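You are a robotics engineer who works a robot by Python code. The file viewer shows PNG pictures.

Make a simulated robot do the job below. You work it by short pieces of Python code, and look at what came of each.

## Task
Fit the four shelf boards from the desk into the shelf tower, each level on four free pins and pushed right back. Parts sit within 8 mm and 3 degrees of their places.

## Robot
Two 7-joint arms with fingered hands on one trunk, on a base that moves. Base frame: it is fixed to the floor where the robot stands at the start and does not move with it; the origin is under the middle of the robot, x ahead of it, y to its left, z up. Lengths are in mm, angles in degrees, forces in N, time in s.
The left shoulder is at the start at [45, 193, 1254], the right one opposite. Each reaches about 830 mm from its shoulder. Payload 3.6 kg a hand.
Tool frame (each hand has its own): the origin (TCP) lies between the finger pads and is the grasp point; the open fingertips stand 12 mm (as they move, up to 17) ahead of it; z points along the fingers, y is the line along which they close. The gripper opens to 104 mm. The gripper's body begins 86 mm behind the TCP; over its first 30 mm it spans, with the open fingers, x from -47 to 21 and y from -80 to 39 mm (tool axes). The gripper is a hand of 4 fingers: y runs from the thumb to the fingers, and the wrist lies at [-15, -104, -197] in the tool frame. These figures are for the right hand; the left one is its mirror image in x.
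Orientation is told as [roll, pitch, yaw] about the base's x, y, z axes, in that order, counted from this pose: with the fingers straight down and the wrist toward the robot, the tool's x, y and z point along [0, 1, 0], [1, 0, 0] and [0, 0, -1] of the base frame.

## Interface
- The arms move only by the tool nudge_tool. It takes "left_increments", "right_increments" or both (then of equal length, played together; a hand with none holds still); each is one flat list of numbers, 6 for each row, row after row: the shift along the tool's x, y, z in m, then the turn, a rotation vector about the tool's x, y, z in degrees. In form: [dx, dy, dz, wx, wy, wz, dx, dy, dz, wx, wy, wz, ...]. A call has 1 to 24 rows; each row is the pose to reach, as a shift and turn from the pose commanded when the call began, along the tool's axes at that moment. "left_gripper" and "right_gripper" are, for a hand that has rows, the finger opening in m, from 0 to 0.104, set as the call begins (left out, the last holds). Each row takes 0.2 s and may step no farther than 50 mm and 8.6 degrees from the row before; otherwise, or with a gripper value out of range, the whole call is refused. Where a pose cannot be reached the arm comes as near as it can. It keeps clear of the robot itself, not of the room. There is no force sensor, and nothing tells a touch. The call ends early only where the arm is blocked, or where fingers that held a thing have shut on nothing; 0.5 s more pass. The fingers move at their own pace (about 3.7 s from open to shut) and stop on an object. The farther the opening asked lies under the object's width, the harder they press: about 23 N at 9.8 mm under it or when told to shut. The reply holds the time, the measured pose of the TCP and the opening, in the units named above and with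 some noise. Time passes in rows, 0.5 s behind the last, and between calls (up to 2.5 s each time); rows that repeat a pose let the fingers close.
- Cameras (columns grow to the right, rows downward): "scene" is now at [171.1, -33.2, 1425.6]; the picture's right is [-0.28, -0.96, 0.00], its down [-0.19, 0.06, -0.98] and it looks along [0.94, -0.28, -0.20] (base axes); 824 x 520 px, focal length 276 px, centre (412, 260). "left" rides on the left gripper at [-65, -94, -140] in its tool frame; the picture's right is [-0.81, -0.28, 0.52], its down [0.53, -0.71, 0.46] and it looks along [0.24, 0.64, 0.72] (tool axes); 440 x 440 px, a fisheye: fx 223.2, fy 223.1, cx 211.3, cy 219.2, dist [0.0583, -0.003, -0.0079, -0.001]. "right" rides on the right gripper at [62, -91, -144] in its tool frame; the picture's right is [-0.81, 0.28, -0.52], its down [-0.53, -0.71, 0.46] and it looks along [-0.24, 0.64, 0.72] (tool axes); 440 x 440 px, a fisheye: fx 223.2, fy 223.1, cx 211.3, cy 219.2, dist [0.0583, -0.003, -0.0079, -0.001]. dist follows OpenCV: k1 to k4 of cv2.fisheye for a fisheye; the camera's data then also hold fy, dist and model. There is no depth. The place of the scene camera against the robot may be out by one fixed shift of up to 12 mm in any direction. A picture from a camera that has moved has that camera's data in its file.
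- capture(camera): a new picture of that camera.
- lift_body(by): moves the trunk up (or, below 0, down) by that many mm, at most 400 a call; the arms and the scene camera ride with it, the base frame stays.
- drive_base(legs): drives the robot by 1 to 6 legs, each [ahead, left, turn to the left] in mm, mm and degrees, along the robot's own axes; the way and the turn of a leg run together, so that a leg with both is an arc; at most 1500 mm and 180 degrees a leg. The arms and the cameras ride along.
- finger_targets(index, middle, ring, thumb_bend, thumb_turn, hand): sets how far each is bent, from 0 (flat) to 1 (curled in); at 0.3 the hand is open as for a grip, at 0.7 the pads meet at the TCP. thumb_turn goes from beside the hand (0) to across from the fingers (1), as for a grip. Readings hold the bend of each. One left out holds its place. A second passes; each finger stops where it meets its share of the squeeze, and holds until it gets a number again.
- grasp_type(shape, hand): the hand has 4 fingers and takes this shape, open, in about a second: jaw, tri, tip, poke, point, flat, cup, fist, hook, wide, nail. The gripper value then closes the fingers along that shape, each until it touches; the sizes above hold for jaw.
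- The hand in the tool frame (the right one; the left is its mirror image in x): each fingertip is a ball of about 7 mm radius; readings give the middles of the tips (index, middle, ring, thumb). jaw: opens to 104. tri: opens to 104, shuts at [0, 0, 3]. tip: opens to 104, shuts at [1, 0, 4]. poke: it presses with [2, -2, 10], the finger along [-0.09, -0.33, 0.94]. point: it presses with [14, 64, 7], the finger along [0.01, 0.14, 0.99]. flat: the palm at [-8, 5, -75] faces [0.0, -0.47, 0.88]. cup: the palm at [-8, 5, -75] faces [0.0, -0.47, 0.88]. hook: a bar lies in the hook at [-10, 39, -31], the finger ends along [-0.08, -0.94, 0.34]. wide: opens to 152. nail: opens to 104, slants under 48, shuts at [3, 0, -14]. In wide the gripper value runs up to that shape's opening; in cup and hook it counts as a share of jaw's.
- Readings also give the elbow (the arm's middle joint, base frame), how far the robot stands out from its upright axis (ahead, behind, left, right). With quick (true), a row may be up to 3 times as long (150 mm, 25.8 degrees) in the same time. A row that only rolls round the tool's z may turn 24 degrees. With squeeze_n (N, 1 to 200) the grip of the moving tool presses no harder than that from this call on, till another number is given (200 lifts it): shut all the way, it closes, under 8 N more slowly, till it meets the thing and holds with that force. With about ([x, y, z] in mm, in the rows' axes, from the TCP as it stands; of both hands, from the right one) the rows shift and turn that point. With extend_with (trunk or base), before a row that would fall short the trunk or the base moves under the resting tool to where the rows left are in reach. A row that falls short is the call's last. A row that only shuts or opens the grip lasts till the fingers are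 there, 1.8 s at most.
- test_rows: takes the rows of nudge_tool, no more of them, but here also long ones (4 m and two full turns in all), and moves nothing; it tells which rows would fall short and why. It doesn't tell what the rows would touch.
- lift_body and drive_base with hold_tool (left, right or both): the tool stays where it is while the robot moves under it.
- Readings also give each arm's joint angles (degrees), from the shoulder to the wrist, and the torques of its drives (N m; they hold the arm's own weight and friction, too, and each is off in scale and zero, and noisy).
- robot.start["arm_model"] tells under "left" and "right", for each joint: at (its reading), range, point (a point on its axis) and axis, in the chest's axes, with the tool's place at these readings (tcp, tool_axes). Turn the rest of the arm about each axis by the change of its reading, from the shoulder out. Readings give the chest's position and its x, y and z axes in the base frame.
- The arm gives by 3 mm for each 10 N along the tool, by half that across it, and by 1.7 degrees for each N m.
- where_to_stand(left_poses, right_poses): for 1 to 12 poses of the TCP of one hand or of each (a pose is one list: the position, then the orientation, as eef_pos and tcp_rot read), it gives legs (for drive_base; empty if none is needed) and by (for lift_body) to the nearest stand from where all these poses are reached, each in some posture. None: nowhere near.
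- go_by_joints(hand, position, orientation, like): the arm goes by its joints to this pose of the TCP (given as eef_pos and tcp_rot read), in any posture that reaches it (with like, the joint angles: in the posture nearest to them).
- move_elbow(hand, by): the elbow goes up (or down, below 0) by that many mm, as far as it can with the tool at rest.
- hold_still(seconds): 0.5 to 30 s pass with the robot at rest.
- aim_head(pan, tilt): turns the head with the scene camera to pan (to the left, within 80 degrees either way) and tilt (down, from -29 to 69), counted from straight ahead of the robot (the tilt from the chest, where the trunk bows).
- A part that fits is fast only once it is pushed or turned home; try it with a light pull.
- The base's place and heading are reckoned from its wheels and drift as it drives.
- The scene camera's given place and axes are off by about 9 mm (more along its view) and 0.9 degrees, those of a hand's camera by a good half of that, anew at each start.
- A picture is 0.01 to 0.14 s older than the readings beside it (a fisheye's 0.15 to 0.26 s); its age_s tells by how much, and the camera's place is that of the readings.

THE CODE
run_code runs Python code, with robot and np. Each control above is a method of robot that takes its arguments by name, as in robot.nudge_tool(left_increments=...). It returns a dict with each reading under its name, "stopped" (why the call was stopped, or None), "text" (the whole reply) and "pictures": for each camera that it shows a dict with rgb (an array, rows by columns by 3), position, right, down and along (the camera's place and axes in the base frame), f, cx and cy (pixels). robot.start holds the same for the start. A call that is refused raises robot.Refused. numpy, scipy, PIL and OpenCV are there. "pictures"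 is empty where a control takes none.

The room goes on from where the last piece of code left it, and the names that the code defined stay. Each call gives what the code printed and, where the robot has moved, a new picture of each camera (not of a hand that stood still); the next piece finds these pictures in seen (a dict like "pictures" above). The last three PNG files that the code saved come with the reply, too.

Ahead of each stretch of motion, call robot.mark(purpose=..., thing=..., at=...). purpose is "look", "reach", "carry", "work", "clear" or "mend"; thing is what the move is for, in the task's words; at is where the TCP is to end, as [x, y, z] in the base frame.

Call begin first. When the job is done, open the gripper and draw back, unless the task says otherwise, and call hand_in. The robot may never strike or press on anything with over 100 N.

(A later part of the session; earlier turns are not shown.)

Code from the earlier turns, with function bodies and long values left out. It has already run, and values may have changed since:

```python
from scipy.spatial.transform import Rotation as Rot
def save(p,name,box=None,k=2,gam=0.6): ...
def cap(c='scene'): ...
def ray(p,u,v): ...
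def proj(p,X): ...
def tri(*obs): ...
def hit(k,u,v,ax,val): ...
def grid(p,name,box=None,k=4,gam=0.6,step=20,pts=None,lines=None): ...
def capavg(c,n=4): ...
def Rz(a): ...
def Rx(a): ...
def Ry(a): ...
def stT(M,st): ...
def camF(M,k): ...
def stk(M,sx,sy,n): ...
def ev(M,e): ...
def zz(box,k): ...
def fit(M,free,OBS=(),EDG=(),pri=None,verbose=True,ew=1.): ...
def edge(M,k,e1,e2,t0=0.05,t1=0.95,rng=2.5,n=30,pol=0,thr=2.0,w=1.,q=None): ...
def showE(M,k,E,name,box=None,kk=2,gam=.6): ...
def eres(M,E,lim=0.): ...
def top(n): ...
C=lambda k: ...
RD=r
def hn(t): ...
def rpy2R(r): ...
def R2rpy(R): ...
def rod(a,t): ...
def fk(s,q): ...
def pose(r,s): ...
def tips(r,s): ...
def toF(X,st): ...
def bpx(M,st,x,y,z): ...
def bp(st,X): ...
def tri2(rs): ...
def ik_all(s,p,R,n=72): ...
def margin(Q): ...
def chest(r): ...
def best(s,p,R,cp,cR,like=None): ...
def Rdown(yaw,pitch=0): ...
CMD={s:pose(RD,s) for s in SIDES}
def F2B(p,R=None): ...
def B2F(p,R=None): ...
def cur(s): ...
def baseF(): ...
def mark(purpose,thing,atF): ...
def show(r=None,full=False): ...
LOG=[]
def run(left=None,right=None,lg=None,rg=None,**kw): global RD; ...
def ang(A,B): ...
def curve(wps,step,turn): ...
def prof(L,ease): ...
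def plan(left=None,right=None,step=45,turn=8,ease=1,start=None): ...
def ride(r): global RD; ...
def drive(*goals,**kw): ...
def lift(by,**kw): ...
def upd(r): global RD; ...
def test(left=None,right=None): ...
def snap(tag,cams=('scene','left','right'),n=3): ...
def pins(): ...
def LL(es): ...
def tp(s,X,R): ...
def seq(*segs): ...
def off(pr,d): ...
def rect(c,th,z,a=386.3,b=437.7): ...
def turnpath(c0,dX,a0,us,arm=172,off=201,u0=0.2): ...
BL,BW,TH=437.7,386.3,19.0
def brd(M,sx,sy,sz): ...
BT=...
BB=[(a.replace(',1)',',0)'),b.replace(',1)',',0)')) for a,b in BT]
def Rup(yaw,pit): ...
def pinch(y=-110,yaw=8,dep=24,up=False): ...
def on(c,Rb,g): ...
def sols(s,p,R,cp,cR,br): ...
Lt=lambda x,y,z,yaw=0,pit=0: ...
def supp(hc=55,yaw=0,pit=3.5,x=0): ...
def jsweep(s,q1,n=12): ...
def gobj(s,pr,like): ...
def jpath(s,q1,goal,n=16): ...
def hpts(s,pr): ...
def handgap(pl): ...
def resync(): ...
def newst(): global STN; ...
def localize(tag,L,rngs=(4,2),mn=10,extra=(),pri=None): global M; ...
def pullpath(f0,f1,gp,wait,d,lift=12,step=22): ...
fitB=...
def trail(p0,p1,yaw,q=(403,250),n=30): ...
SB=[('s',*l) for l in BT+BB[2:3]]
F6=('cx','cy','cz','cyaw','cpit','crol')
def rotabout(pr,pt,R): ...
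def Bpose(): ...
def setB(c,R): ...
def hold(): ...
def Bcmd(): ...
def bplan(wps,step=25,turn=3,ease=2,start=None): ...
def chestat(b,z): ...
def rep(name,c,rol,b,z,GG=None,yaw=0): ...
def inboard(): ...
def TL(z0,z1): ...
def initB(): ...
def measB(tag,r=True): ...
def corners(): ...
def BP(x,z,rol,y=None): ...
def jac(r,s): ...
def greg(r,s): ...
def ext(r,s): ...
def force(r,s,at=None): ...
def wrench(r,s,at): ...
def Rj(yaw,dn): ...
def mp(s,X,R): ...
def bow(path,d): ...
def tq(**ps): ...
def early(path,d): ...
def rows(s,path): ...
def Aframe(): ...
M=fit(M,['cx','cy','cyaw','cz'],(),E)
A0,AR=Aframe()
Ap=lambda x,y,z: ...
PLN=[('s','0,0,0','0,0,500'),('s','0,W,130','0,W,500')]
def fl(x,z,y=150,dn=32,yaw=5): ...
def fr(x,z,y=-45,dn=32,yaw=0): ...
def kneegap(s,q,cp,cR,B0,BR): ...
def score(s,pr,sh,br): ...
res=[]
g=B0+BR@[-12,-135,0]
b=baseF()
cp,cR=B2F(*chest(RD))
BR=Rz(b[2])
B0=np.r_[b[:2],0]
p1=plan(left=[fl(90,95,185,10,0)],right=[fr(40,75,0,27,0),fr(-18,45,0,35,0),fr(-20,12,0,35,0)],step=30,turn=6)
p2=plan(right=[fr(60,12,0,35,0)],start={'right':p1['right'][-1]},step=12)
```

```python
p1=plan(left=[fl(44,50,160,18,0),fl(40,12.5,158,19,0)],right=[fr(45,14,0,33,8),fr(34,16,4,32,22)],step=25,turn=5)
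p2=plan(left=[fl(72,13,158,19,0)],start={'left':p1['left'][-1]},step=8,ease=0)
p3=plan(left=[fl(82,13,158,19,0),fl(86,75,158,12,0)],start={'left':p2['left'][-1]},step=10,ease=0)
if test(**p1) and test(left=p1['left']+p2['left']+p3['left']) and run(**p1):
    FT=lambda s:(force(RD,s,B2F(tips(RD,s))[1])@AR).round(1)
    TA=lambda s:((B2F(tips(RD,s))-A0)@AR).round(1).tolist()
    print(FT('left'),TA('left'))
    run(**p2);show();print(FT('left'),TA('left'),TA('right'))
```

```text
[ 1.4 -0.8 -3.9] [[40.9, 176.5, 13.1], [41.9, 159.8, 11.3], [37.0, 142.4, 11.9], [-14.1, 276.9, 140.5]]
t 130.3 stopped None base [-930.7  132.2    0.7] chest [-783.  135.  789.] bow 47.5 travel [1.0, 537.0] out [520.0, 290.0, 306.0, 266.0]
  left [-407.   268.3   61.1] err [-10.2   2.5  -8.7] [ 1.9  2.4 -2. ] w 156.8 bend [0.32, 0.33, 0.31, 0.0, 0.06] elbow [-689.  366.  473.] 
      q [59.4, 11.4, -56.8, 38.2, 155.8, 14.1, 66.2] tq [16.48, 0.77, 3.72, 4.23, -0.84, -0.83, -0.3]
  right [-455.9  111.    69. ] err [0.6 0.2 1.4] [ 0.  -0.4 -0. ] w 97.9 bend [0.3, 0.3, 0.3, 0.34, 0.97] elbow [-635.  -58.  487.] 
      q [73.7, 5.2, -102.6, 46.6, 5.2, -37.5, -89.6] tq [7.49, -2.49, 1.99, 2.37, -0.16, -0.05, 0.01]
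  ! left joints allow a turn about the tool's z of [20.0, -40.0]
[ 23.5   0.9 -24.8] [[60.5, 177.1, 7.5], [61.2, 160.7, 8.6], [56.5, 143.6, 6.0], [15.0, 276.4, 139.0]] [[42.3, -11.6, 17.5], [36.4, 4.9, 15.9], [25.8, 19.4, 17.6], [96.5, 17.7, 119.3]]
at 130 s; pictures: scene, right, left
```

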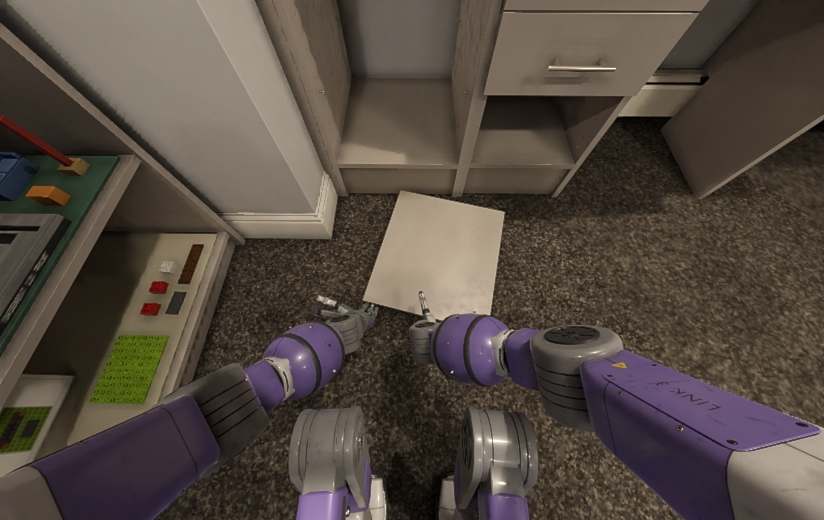

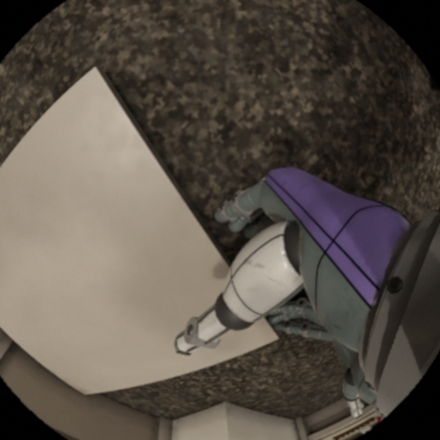

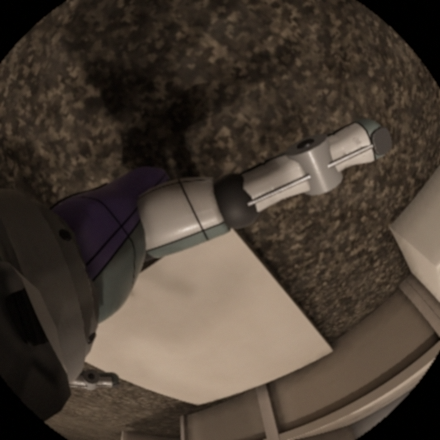

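```python
SM=[(30.3,'left',[-.8,-1.2,1.2],[0,-.1,.5]),(30.3,'right',[3.3,-.1,3.7],[.1,-1.1,-.5]),(34.6,'left',[-.3,4.7,-2.6],[.4,.3,1.1]),(34.6,'right',[1.3,-3.8,-.5],[-.3,-.3,-1.3]),(38.8,'left',[2.2,-.4,1.2],[-.1,-.4,-.1]),(64.6,'left',[-1.5,2.3,-9.],[.4,1.8,-.6]),(127.1,'right',[-5.5,0,-1.5],[.3,.9,0]),(130.3,'left',[-11.5,2,-8.3],[1.9,2.4,-2.])]
A=[];y=[]
for t,s,dp,dr in SM:
    r=min(LOG,key=lambda r:abs(r['t']-t));pts,axs,p,R=jac(r,s);tau=ext(r,s)
    A.append(-np.c_[np.cross(axs,p-pts)*np.pi/180,axs*4].T*tau);y.append(np.r_[dp,np.array(dr)*4])
from scipy.optimize import nnls
KC,_=nnls(np.concatenate(A),np.concatenate(y));print('deg/Nm',KC)
for a_,y_ in zip(A,y): print((a_@KC).round(1),y_)
def defl(s,F,at=None,r=None):
    r=r or RD;pts,axs,p,R=jac(r,s);at=B2F(tips(r,s))[1] if at is None else at;J=np.cross(axs,at-pts);dq=-KC*(J@F/1000);return (J.T@dq*np.pi/180),axs.T@dq
print(ext(RD,'left'))
for F in ([23,0,-24],[23,0,0],[25,0,10.5],[30,0,10.5]): print(F,[(v@AR).round(1) for v in defl('left',AR@F)])
```

```text
deg/Nm [0.079 0.047 0.057 0.039 0.043 0.    0.014]
[-1.8 -0.3 -1.1 -0.1  1.  -0.2] [-0.8 -1.2  1.2  0.  -0.4  2. ]
[ 5.1 -0.6  6.8  0.4 -3.  -0.5] [ 3.3 -0.1  3.7  0.4 -4.4 -2. ]
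[-1.4  5.3 -1.6  1.2  0.8  1.5] [-0.3  4.7 -2.6  1.6  1.2  4.4]
[ 2.4 -2.   0.8 -0.9 -1.2 -0.6] [ 1.3 -3.8 -0.5 -1.2 -1.2 -5.2]
[ 2.8  0.3  3.7 -0.1 -1.6  0.2] [ 2.2 -0.4  1.2 -0.4 -1.6 -0.4]
[ -1.6   0.3 -10.6   1.8   4.4   0.1] [-1.5  2.3 -9.   1.6  7.2 -2.4]
[-7.5  1.5 -3.1  0.5  2.5  0.2] [-5.5  0.  -1.5  1.2  3.6  0. ]
[-9.   0.4 -4.7  0.3  2.9 -0.2] [-11.5   2.   -8.3   7.6   9.6  -8. ]
[ 8.696 -0.898  1.65   0.849 -0.594 -0.75  -0.179]
[23, 0, -24] [array([-10.2,  -0.5,  -4.8]), array([ 0. ,  0.8, -0. ])]
[23, 0, 0] [array([-20.5,  -0.5,  -9.8]), array([ 0.1,  1.6, -0.1])]
[25, 0, 10.5] [array([-26.8,  -0.6, -12.9]), array([ 0.1,  2.1, -0.1])]
[30, 0, 10.5] [array([-31.2,  -0.7, -15. ]), array([ 0.1,  2.5, -0.1])]
at 130 s; pictures: none, as the robot has not moved
```

```python
p3=plan(left=[fl(84,20,158,18,0),fl(90,27,158,17,0),fl(92,54,158,14,0)],step=6,ease=1)
if test(**p3):
    run(**p3);show();print(FT('left'),TA('left'),TA('right'))
    snap('27');grid(C('r27'),'a',box=(180,200,380,400),k=5,gam=.6,step=40)
```

```text
t 135.6 stopped None base [-930.5  132.2    0.6] chest [-781.  135.  787.] bow 47.5 travel [1.0, 537.0] out [535.0, 290.0, 342.0, 265.0]
  left [-389.6  261.7  103.1] err [-7.4 -0.8 -8.9] [ 3.5  2.8 -3.2] w 158.5 bend [0.22, 0.13, 0.25, 0.0, 0.06] elbow [-703.  397.  476.] 
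      q [57.2, 17.7, -57.2, 54.4, 157.7, 21.5, 62.9] tq [8.22, 3.56, 3.6, 3.7, -0.55, 0.02, -0.1]
  right [-455.1  110.8   67.5] err [ 1.4  0.1 -0.1] [-0.  -0.4 -0.1] w 97.9 bend [0.3, 0.3, 0.3, 0.34, 0.97] elbow [-634.  -56.  488.] 
      q [73.6, 5.0, -102.6, 46.3, 5.2, -37.3, -89.6] tq [7.63, -2.31, 2.17, 2.4, -0.13, -0.04, 0.0]
  ! left joints allow a turn about the tool's z of [40.0, -60.0]
[ 2.7  1.4 -3.1] [[73.6, 182.7, 38.4], [63.9, 182.6, 24.1], [73.0, 142.8, 38.7], [30.4, 273.8, 178.6]] [[43.2, -11.6, 16.1], [37.3, 4.9, 14.4], [26.7, 19.4, 16.1], [97.4, 17.7, 117.8]]
at 138 s; pictures: scene, left, a.png
```

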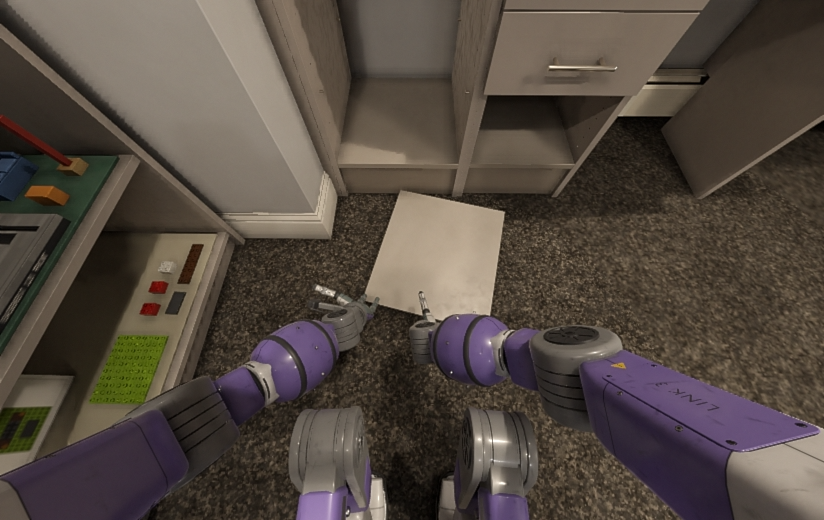

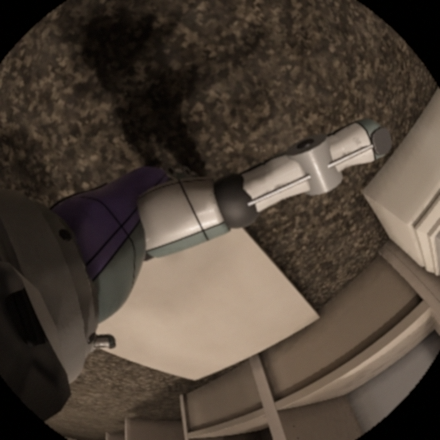

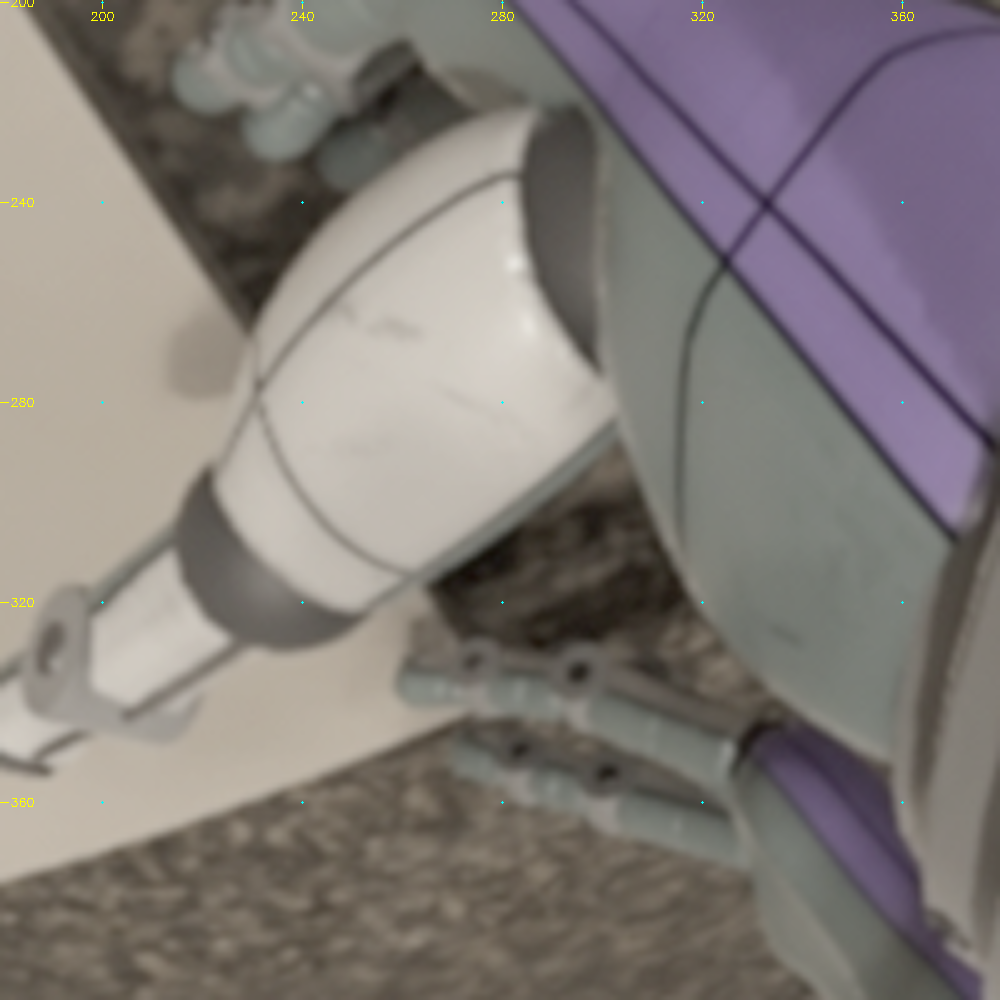

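```python
resync()
pl=plan(left=[off(cur('left'),[-10,45,60])],right=[off(cur('right'),[0,0,50])],step=20)
if test(**pl): run(**pl)
show(full=True);resync();snap('28');fitB('28',SB[:4],rngs=(4,2))
FLc=brd(M,1,1,0);print('far-left',FLc)
ay2=-3.;AR2=Rz(ay2);A2=FLc+AR2@[-BL,-BW/2,0];print(A2)
A2p=lambda x,y,z:A2+AR2@np.array([x,y,z],float)
b=baseF();cp,cR=B2F(*chest(RD));BR=Rz(b[2]);B0=np.r_[b[:2],0]
res=[]
for dx in (60,90,120):
  for dy in (-40,0,40):
    R=[min(score('right',mp('right',A2p(25,40,12),Rj(ay2,dn)),(dx,dy,0),-1)[0],score('right',fr(40,12,20,dn,0),(dx,dy,0),-1)[0]) for dn in (45,52,60)]
    L=max((min(score('left',mp('left',A2p(x,y,18),Rj(yl,dn)),(dx,dy,0),1)[0] for x,y in((20,225),(55,160))),dn,yl) for dn in(15,22,30) for yl in(-20,-35,-50,-70))
    print(dx,dy,np.round(R),np.round(L),score('left',mp('left',A2p(55,160,18),Rj(L[2],L[1])),(dx,dy,0),1)[1])
```

```text
t 141.8 stopped None base [-930.5  132.3    0.7] chest [-781.  135.  787.] bow 47.5 travel [1.0, 537.0] out [527.0, 289.0, 431.0, 312.0]
  left [-398.7  307.3  163.5] err [0.9 0.6 0.4] [ 0.  -0.8 -0.2] w 158.5 bend [0.22, 0.07, 0.25, 0.0, 0.06] elbow [-692.  493.  519.] 
      q [62.9, 36.8, -74.1, 78.8, 163.9, 32.3, 74.4] tq [7.31, 5.37, 3.61, 3.6, -0.21, -0.07, -0.14]
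      tips [[-11.7, 69.4, -2.8], [-12.7, 94.1, -12.9], [28.1, 66.8, -1.8], [-106.7, -45.5, -89.9]] 
      F [[-416.4, 328.1, 98.6], [-432.0, 334.8, 77.9], [-426.0, 289.3, 98.8], [-439.8, 426.6, 238.4]]
  right [-455.   110.1  118.7] err [ 0.1 -0.8  1.2] [0.  0.1 0.1] w 97.9 bend [0.3, 0.3, 0.3, 0.34, 0.97] elbow [-616. -106.  500.] 
      q [77.6, 13.8, -102.1, 68.1, 7.0, -49.8, -90.7] tq [7.61, -1.43, 3.09, 3.1, -0.23, 0.01, 0.03]
      tips [[6.7, 58.2, 3.6], [-10.8, 59.3, 5.0], [-28.2, 60.1, 0.4], [-0.1, -60.5, 2.4]] 
      F [[-481.1, 99.1, 67.3], [-483.2, 116.4, 65.6], [-490.3, 132.9, 67.3], [-421.6, 115.5, 168.9]]
  ! left joints allow a turn about the tool's z of [90.0, -90.0]
  ! right joints allow a turn about the tool's z of [110.0, -60.0]
cx=-246.77±0.67; cy=56.46±0.58; cyaw=-13.75±0.24 rms 0.12
far-left [ 11.71  192.071  -0.135]
[-435.499   22.093   -0.135]
60 -40 [ 12. -99. -99.] [ 23.  30. -50.] [  65.   12.  -57.   41. -131.   24.  -33.]
60 0 [ 21.   6. -99.] [ 19.  30. -50.] [  66.    7.  -56.   37. -138.   24.  -29.]
60 40 [ 25.  14. -99.] [ 13.  22. -50.] [  65.    3.  -55.   31. -121.   13.  -47.]
90 -40 [ 10.  13. -99.] [ 29.  22. -50.] [  76.   20. -105.   47.  132.    5.  106.]
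90 0 [ 13.  21. -99.] [ 22.  30. -70.] [  65.   10.  -56.   40. -124.   30.  -59.]
90 40 [14. 26.  7.] [ 17.  30. -70.] [  66.    3.  -55.   35. -129.   29.  -56.]
120 -40 [ 1. 12.  6.] [ 33.  30. -70.] [  72.   22.  -89.   51. -112.   18.  -40.]
120 0 [ 2. 14. 17.] [ 31.  30. -70.] [  78.   16. -102.   49. -118.   14.  -22.]
120 40 [ 4. 15. 22.] [ 27.  30. -70.] [  76.   11. -100.   45. -123.   16.  -18.]
at 144 s; pictures: scene, right, left
```

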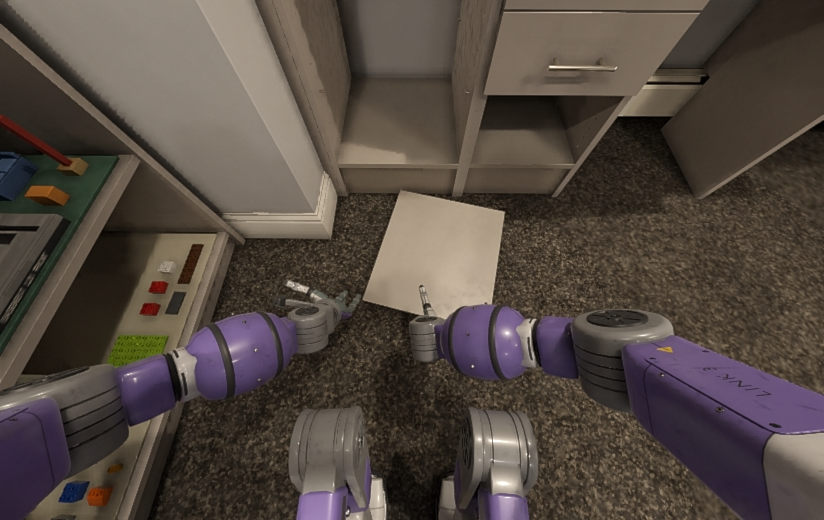

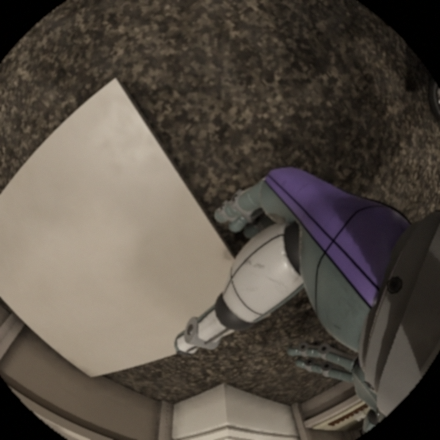

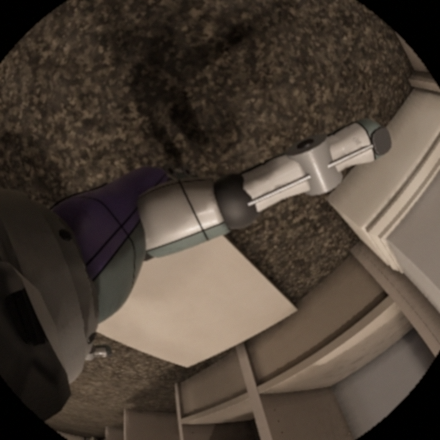

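```python
upd(robot.finger_targets(index=0.45,middle=0.0,ring=0.3,hand='left'));print(RD['left_bend'],RD['left_fingertips'])
g=B0+BR@[95,-8,0]
drive([g[0],g[1],b[2]]);print(RD['left_bend'],RD['left_fingertips'])
if RD['left_fingertips'][1][0]>5:
    upd(robot.finger_targets(index=0.3,middle=0.3,ring=0.3,hand='left'))
show(full=True)
```

```text
[0.36, 0.0, 0.3, 0.0, 0.06] [[-6.1, 51.0, 4.1], [10.1, 105.9, -18.5], [27.5, 59.3, 0.4], [-106.7, -45.5, -89.9]]
[0.46, 0.0, 0.3, 0.0, 0.06] [[-5.8, 38.9, 3.1], [10.4, 106.3, -18.9], [27.5, 59.3, 0.4], [-106.7, -45.5, -89.9]]
t 150.3 stopped None base [-838.3  128.2   -0. ] chest [-686.  126.  788.] bow 47.5 travel [1.0, 537.0] out [536.0, 289.0, 431.0, 312.0]
  left [-302.6  299.9  163.3] err [1.8 0.6 0.4] [-0.   0.  -0.1] w 154.9 bend [0.35, 0.21, 0.3, 0.0, 0.06] elbow [-598.  484.  517.] 
      q [62.8, 36.8, -73.9, 78.9, 163.9, 32.3, 74.2] tq [7.41, 6.21, 3.79, 3.86, -0.34, -0.07, -0.15]
      tips [[-4.5, 51.8, 5.0], [10.5, 73.3, 3.6], [27.5, 59.3, 0.4], [-106.7, -45.5, -89.9]] 
      F [[-310.4, 309.6, 112.6], [-321.6, 298.3, 91.7], [-325.6, 281.1, 105.1], [-343.4, 419.3, 238.2]]
  right [-360.   102.   116.2] err [ 0.3 -0.2 -0.3] [-0.1 -0.  -0.2] w 97.9 bend [0.3, 0.3, 0.3, 0.34, 0.97] elbow [-522. -111.  502.] 
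      q [77.5, 13.7, -102.1, 67.8, 6.9, -49.7, -90.7] tq [7.95, -1.21, 2.69, 3.76, -0.17, -0.03, -0.01]
      tips [[6.7, 58.2, 3.6], [-10.8, 59.3, 5.0], [-28.2, 60.1, 0.4], [-0.1, -60.5, 2.4]] 
      F [[-386.2, 91.0, 64.8], [-388.3, 108.4, 63.1], [-395.3, 124.9, 64.8], [-326.7, 107.5, 166.4]]
at 150 s; pictures: scene, right, left
```

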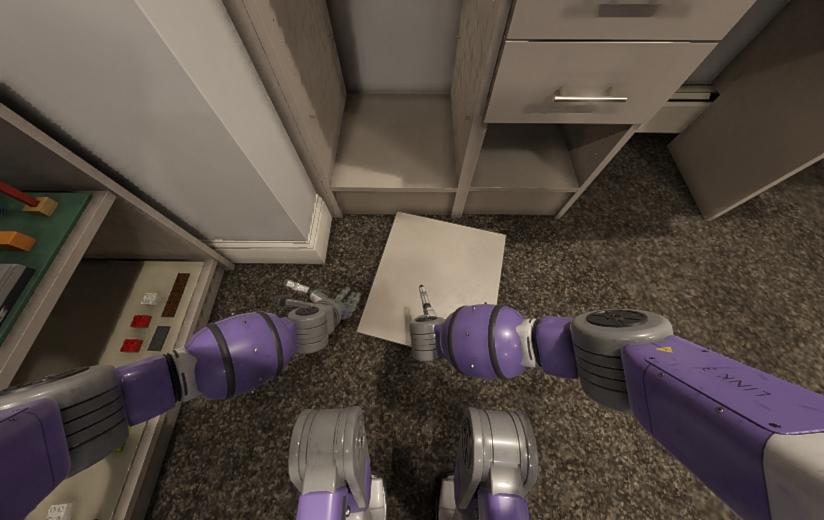

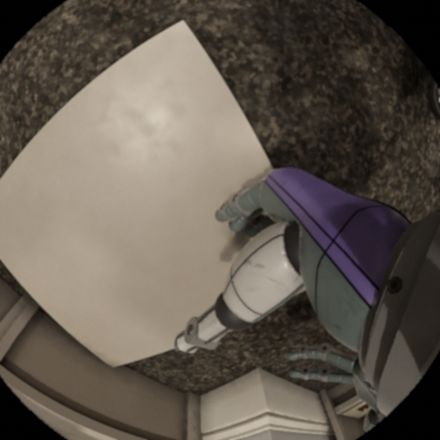

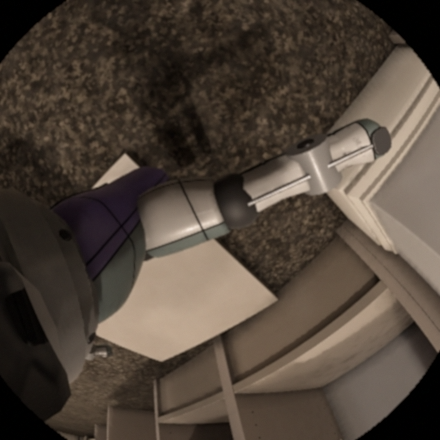

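```python
newst();snap('29');resync()
E=localize('29',PLN+[('s',*l) for l in BT]+[('r',*l) for l in BT])
ay1=M['cyaw'];FLc=brd(M,1,1,0)
def rt(psi,x,z,y=40,dn=54,yaw=-3): return mp('right',FLc+Rz(psi)@np.array([-BL+x,-BW/2+y,z]),Rj(psi+yaw,dn))
p1=plan(right=[rt(ay1,-15,50,dn=48),rt(ay1,-20,13,dn=54)],step=22,turn=5)
p2=plan(right=[rt(ay1,5,14)]+[rt(a_,6,14) for a_ in np.linspace(ay1,-3.5,5)[1:]],start={'right':p1['right'][-1]},step=9)
p3=plan(right=[rt(-3.5,24,20),rt(-3.5,28,75)],start={'right':p2['right'][-1]},step=15)
print(handgap(dict(left=[cur('left')]*len(p1['right']),right=p1['right'])))
if test(right=p1['right']+p2['right']+p3['right']) and run(**p1):
    T0r=ext(RD,'right');print(T0r)
    run(**p2);show(full=True);snap('30')
    c=FLc+Rz(-3.5)@[-BL/2,-BW/2,0];M.update(cx=c[0],cy=c[1],cyaw=-3.5);fitB('30',SB[:4],rngs=(5,2))
    A0,AR=Aframe();print(ext(RD,'right'),FT('right'),TA('right'))
```

```text
yaw6=-8.18±0.08; ox6=432.44±0.28; oy6=-87.38±0.40 rms 0.43
s29 0,W,130 | 0,W,500 15 -0.66 0.05
r29 brd(M,1,1,1) | brd(M,-1,1,1) 15 -0.57 0.24
[175, 176, 177, 176, 174, 168, 168, 174, 177]
[ 0.661 -0.224  0.12  -0.375  0.142 -0.132  0.012]
t 160.8 stopped None base [-838.7  129.1   -0.1] chest [-686.  127.  788.] bow 47.6 travel [1.0, 537.0] out [534.0, 289.0, 431.0, 272.0]
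  left [-302.7  300.1  163.3] err [-0.1 -0.   0. ] [ 0.   0.1 -0. ] w 156.8 bend [0.31, 0.3, 0.3, 0.0, 0.06] elbow [-598.  485.  517.] 
      q [62.8, 36.8, -73.9, 78.9, 163.9, 32.3, 74.2] tq [7.41, 5.67, 3.93, 3.89, -0.36, -0.02, -0.13]
      tips [[-5.6, 57.1, 2.6], [10.8, 59.3, 4.1], [27.5, 59.3, 0.4], [-106.7, -45.5, -89.9]] 
      F [[-314.0, 312.2, 108.3], [-317.8, 296.4, 104.9], [-325.9, 281.4, 105.1], [-343.3, 419.5, 238.4]]
  right [-395.7   52.4   49.9] err [-11.6   3.   -1.1] [0.2 2.3 0.1] w 98.4 bend [0.3, 0.3, 0.31, 0.34, 0.97] elbow [-531.  -76.  492.] 
      q [73.7, 7.7, -87.8, 43.9, 43.5, -46.2, -119.0] tq [24.38, 0.42, 6.93, 0.71, -3.35, 2.7, -0.19]
      tips [[5.7, 58.5, 3.7], [-11.0, 60.1, 3.3], [-26.9, 57.6, -0.2], [-0.1, -60.5, 2.4]] 
      F [[-442.7, 51.8, 14.4], [-442.4, 68.6, 13.8], [-440.5, 84.4, 18.1], [-344.4, 46.8, 81.5]]
  ! right joints allow a turn about the tool's z of [60.0, -30.0]
cx=-226.16±0.64; cy=20.87±0.58; cyaw=-5.74±0.24 rms 0.2
[16.255  1.732  4.45  -2.175 -3.335  2.721 -0.152] [20.9  0.4  1.2] [[0.3, 9.2, 14.4], [-1.1, 25.9, 13.8], [-0.8, 41.8, 18.1], [98.6, 14.0, 81.5]]
at 161 s; pictures: scene, right
```

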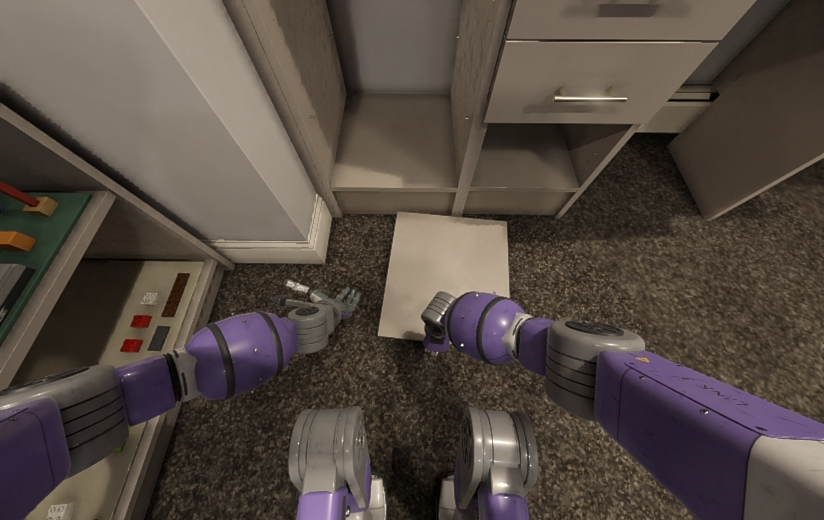

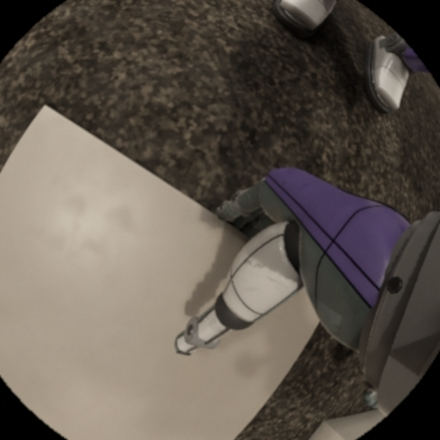

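```python
E=fitB('30',SB[:4]+[('r',*l) for l in BT[2:]],rngs=(3,1.5));A0,AR=Aframe();print(TA('right'),brd(M,1,1,0))
grid(C('s30'),'a',box=(385,190,525,240),k=10,gam=.6,step=20,lines=[(np.array([0,0,19.]),np.array([0,-38,19.])),(np.array([11,390,19.]),np.array([11,200,19.]))])
grid(C('r30'),'b',box=(170,160,300,290),k=7,gam=.45,step=20,pts=B2F(tips(RD,'right')),lines=LL(BT[2:3]+BB[2:3]))
grid(C('l30'),'c',box=(80,220,300,440),k=5,gam=.6,step=20,lines=[(np.array([0,0,0.]),np.array([0,0,120.]))]+LL(BT[:1]))
```

```text
cx=-226.06±0.63; cy=21.02±0.58; cyaw=-5.81±0.23 rms 0.22
[[0.2, 8.7, 14.4], [-1.2, 25.4, 13.8], [-0.9, 41.3, 18.1], [98.5, 13.7, 81.5]] [ 11.226 191.015  -0.135]
at 161 s; pictures: a.png, b.png, c.png
```

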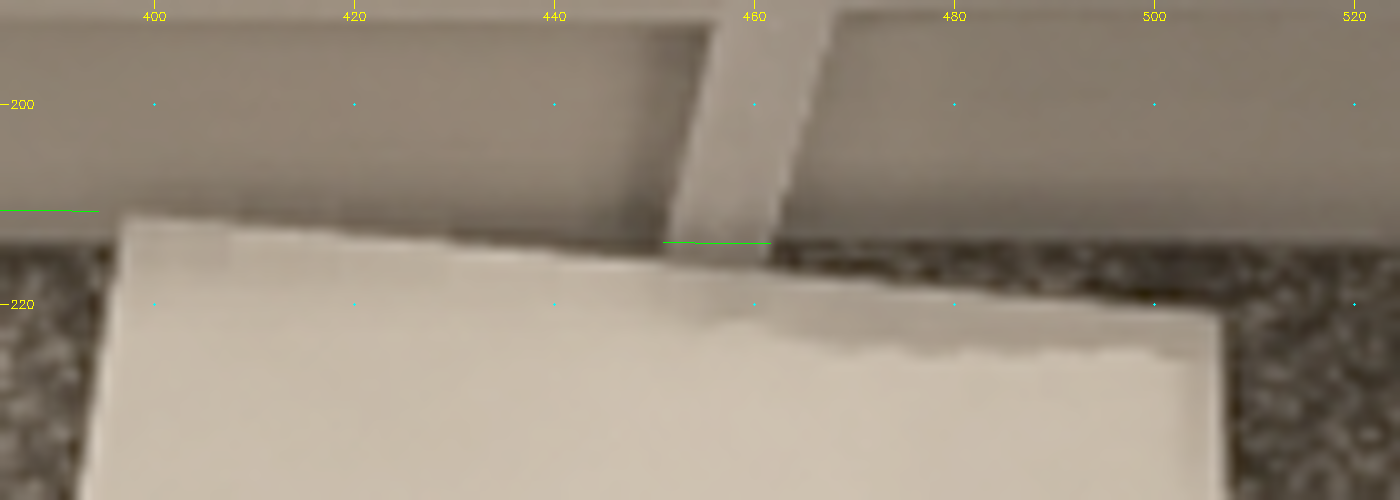

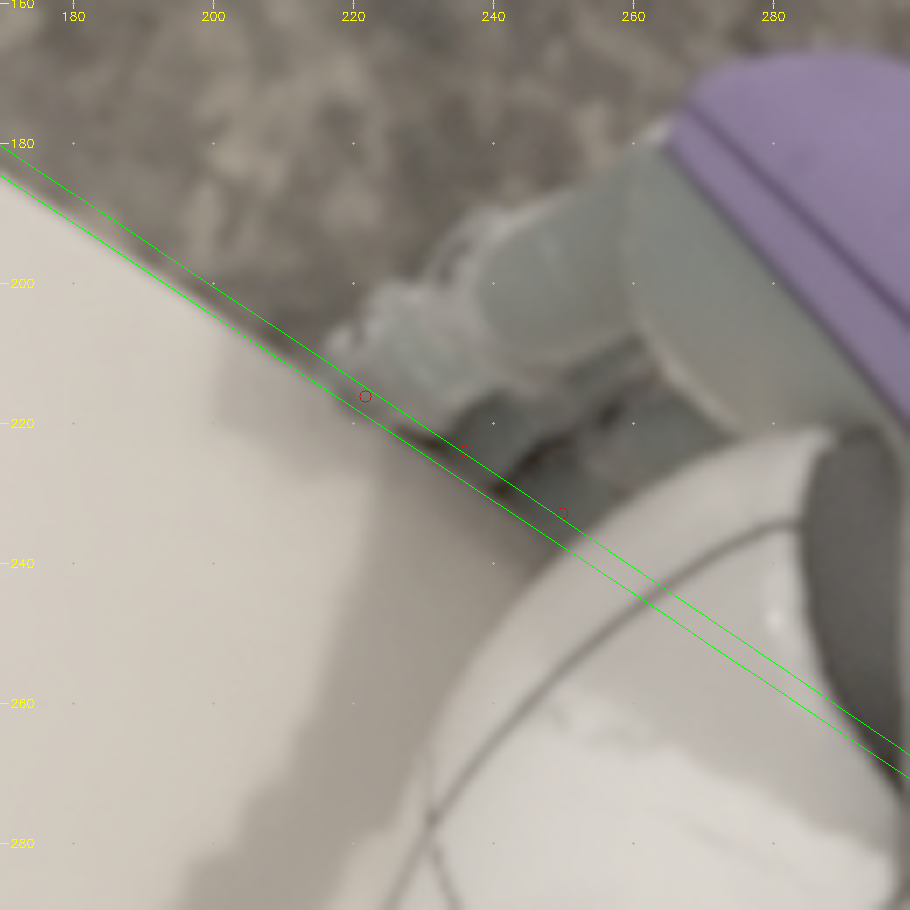

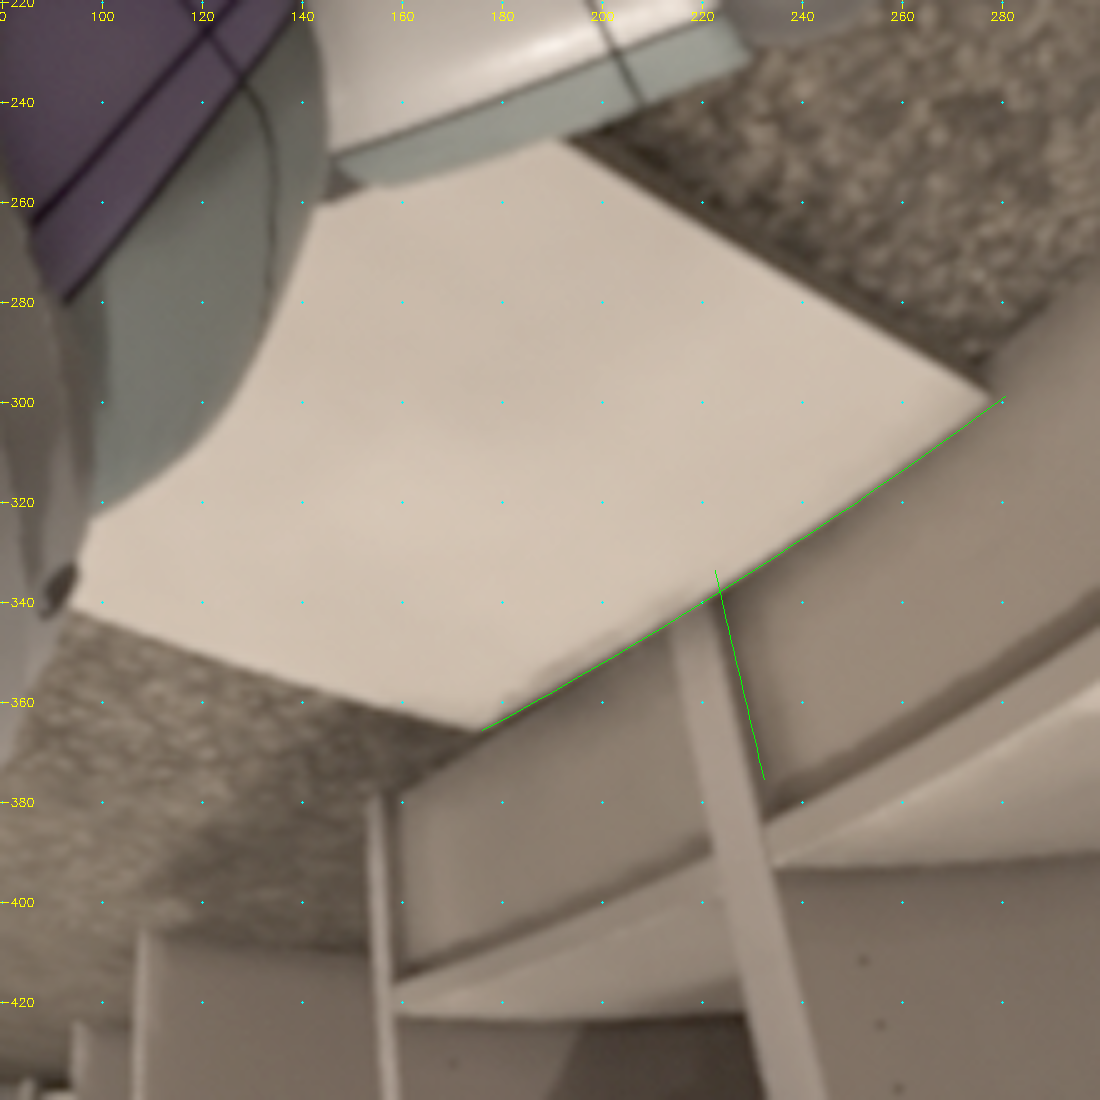

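```python
rc=cur('right')
run(right=[off(rc,[0,0,-3.5]),off(rc,[0,0,-7])])
def st(s='right'):
    p,R=B2F(*pose(RD,s));pc,Rc=cur(s);print('t',RD['t'],'err',(p-pc).round(1),np.degrees(Rot.from_matrix(R@Rc.T).as_rotvec()).round(1),'tau',ext(RD,s).round(1),'F',FT(s),'tips',TA(s),RD[s+'_bend'])
st()
```

```text
t 161.7 err [-14.    3.8   2.1] [0.2 3.  0.1] tau [15.7  2.3  3.9 -2.6 -3.5  3.5 -0.3] F [22.8  1.5 -7.3] tips [[-1.9, 9.2, 12.9], [-1.0, 26.2, 11.1], [-4.2, 43.6, 14.2], [96.5, 14.3, 77.0]] [0.3, 0.31, 0.31, 0.34, 0.97]
at 162 s; pictures: scene, right
```

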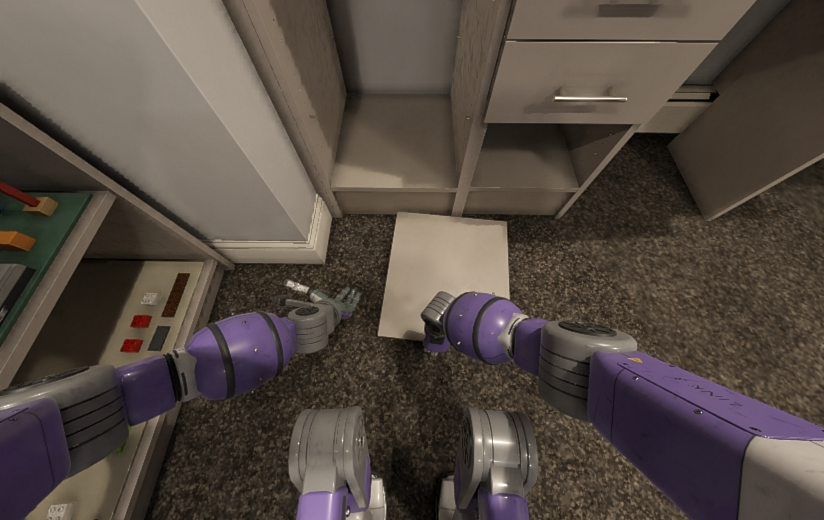

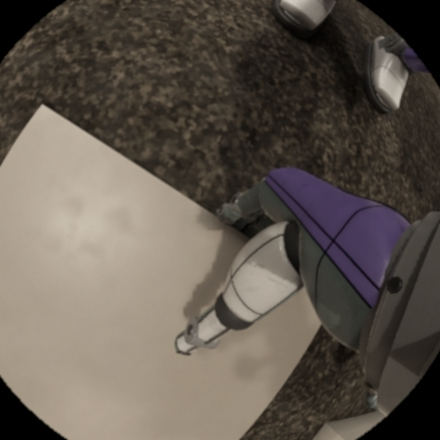

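```python
rc=cur('right')
run(right=[off(rc,AR@[x,0,z]) for x,z in[(1,5),(2,10),(3,15),(4,20),(4,25)]]);st()
snap('31');grid(C('r31'),'b',box=(20,80,300,290),k=4,gam=.55,step=20,pts=B2F(tips(RD,'right')),lines=LL(BT[2:3]+BB[2:3]))
```

```text
t 164.6 err [ 0.9 -0.6  1.6] [-0.   0.6  0.1] tau [-0.3 -0.7 -0.3 -0.   0.1 -0.   0.1] F [-0.4  0.2 -0.2] tips [[23.4, 7.3, 34.8], [30.5, 24.3, 42.4], [16.3, 38.7, 36.2], [114.4, 11.4, 103.7]] [0.33, 0.42, 0.3, 0.34, 0.97]
at 167 s; pictures: scene, right, b.png
```

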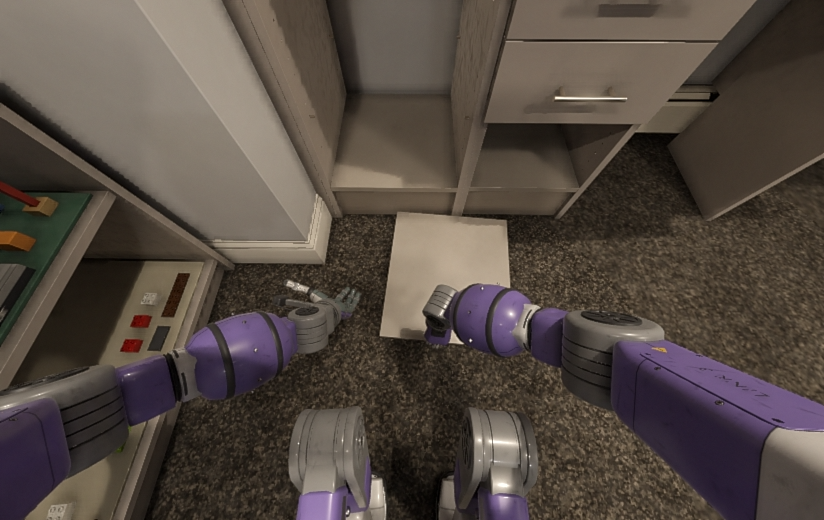

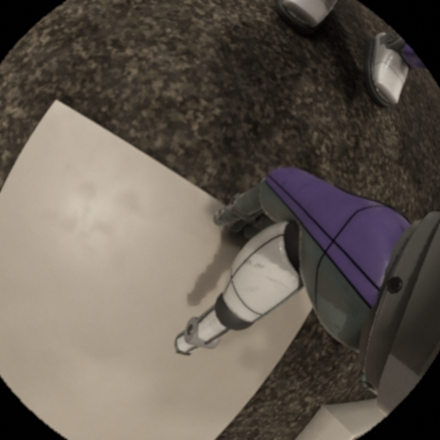

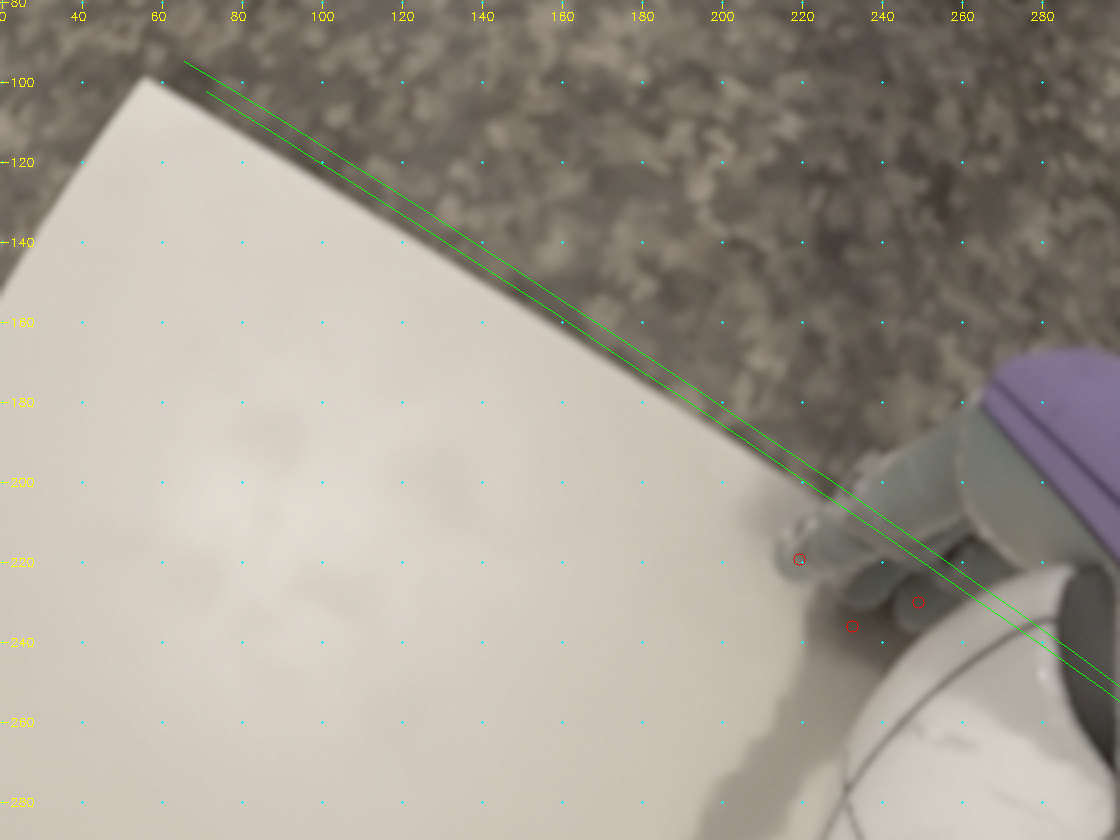

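```python
M.update(cx=-221,cy=13,cyaw=-3.8)
E=fitB('31',SB[:4]+[('r',*l) for l in BT[2:]],rngs=(5,3,1.5));A0,AR=Aframe();FLc=brd(M,1,1,0);ay=M['cyaw'];print(FLc)
resync()
p1=plan(right=[rt(ay,-10,42,y=50),rt(ay,-20,25,y=50),rt(ay,-15,10,y=50)],step=14)
p2=plan(right=[rt(ay,15,10.5,y=50)],start={'right':p1['right'][-1]},step=6)
if test(right=p1['right']+p2['right']):
    run(**p1);st();run(**p2);st()
    for x,z in [(17,14),(19,17)]:
        run(right=[rt(ay,x,z,y=50)]);st()
```

```text
cx=-221.37±0.26; cy=17.52±0.56; cyaw=-4.68±0.14 rms 0.31
[ 12.505 192.182  -0.135]
t 171.0 err [-1.   1.9 -1.4] [ 0.1 -0.3  0.2] tau [-0.   0.2 -0.  -0.   0.  -0.2  0. ] F [-0.4 -0.4  1.2] tips [[-12.0, 34.8, 10.5], [-15.5, 51.4, 7.3], [-16.6, 67.4, 10.5], [79.3, 35.9, 79.5]] [0.33, 0.3, 0.3, 0.34, 0.97]
t 173.0 err [-13.    1.4  -1.1] [0.1 1.8 0.2] tau [13.7  0.8  2.7 -1.6 -2.8  3.3 -0.1] F [19.2  2.3 -5.1] tips [[-4.3, 33.6, 10.7], [-5.1, 50.7, 8.0], [-3.6, 67.3, 11.3], [98.0, 34.8, 79.2]] [0.26, 0.27, 0.28, 0.27, 0.97]
STOPPED/SHORT None ["right joints allow a turn about the tool's z of: [60.0, -20.0]"]
t 173.7 stopped None base [-836.8  130.6    0.4] chest [-687.  128.  787.] bow 47.6 travel [1.0, 537.0] out [534.0, 289.0, 431.0, 260.0]
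  left [-302.7  300.1  163.2] err [-0.3 -0.  -0.1] [-0.  0.  0.] w 156.8 bend [0.31, 0.3, 0.3, 0.0, 0.06] elbow [-598.  484.  520.] 
      q [62.8, 36.8, -73.9, 78.9, 163.9, 32.3, 74.2] tq [7.46, 6.06, 3.83, 3.86, -0.38, -0.03, -0.1]
  right [-389.5   68.9   46.6] err [-15.1   2.2  -4.4] [0.1 1.7 0.4] w 99.1 bend [0.27, 0.27, 0.28, 0.28, 0.97] elbow [-532.  -48.  493.] 
      q [74.3, 2.5, -88.6, 36.6, 44.9, -44.4, -119.5] tq [28.0, -0.42, 6.32, 1.01, -3.79, 3.5, -0.16]
  ! right joints allow a turn about the tool's z of [60.0, -20.0]
t 173.7 err [0. 0. 0.] [0. 0. 0.] tau [19.7  1.8  4.1 -1.7 -3.8  3.5 -0.1] F [24.8  0.7  3.3] tips [[-2.1, 33.5, 10.7], [-3.8, 51.0, 8.1], [-3.5, 67.3, 12.9], [97.9, 35.6, 79.0]] [0.27, 0.27, 0.28, 0.28, 0.97]
t 174.4 err [-13.4   2.6  -1.7] [-0.1  1.5  0.2] tau [35.6  4.4  8.7 -3.2 -6.7  5.3 -0.2] F [42.8 -0.8 13.5] tips [[-2.8, 34.9, 15.7], [-3.3, 51.2, 12.2], [-3.2, 68.7, 17.1], [100.2, 36.1, 85.3]] [0.24, 0.25, 0.26, 0.27, 0.97]
at 174 s; pictures: scene, right
```

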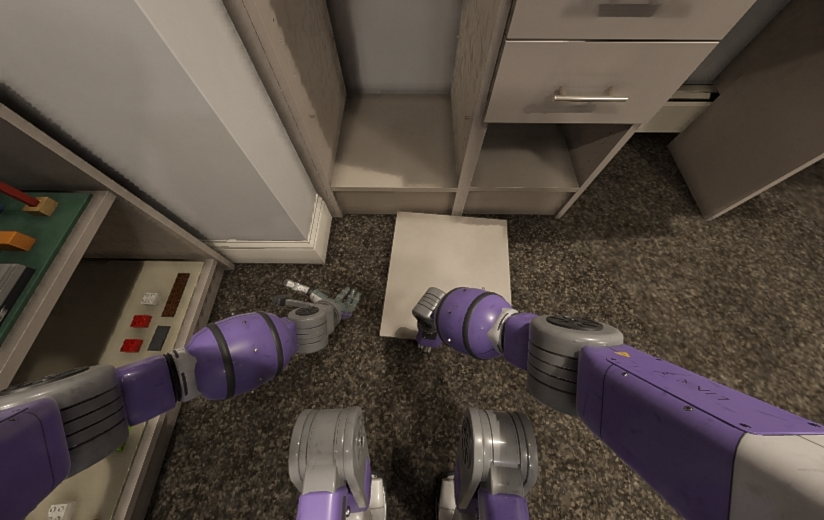

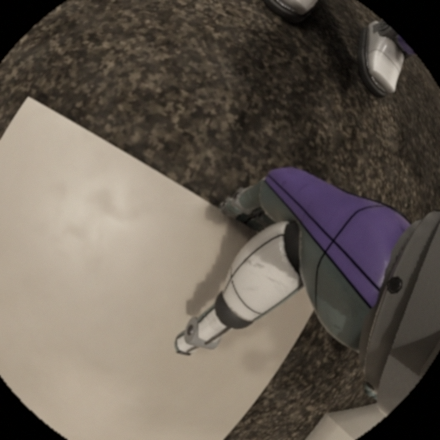

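```python
p,R=cur('right');CMD['right']=F2B(p+[15.1,-2.2,4.4],Rot.from_rotvec(np.radians([-.1,-1.7,-.4])).as_matrix()@R)
def run(left=None,right=None,lg=None,rg=None,**kw):
    global RD
    ps={s:p for s,p in (('left',left),('right',right)) if p is not None};n=len(next(iter(ps.values())))
    nc=-(-n//24);sz=-(-n//nc)
    for i in range(0,n,sz):
        a={s+'_increments':rows(s,p[i:i+sz]) for s,p in ps.items()}
        if i==0:
            if lg is not None: a['left_gripper']=lg/1000
            if rg is not None: a['right_gripper']=rg/1000
        RD=robot.nudge_tool(**a,**kw);LOG.append(RD)
        for s,p in ps.items(): CMD[s]=F2B(*p[i:i+sz][-1])
        extra=[l for l in RD['text'].split('\n') if l.split(':')[0] not in robot.start and 'joints allow' not in l]
        if RD['stopped'] or extra:
            print('STOPPED/SHORT',RD['stopped'],extra);show()
            if 'now the measured' in RD['text']: resync()
            return False
    return True
snap('32')
keep=dict(M)
E=fitB('32',SB[:4]+[('r',*l) for l in BT[2:]],free=F6,rngs=(4,1.5));corners()
grid(C('r32'),'b',box=(10,70,300,290),k=4,gam=.5,step=20,pts=B2F(tips(RD,'right')),lines=[(ev(keep,a_),ev(keep,b_)) for a_,b_ in BT[2:]])
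```

```text
cx=-220.92±0.35; cy=17.60±0.63; cz=-3.91±1.25; cyaw=-4.77±0.15; cpit=-0.15±0.47; crol=-0.68±0.64 rms 0.19
gaps rear L/R 197.9 -193.1 front L/R 161.5 -156.7 | rear X [ 13.2 -18.9] front X [-422.9 -455.1] | bottom z RL,RR,FL,FR [-5.6 -1.  -6.8 -2.2]
at 174 s; pictures: b.png
```

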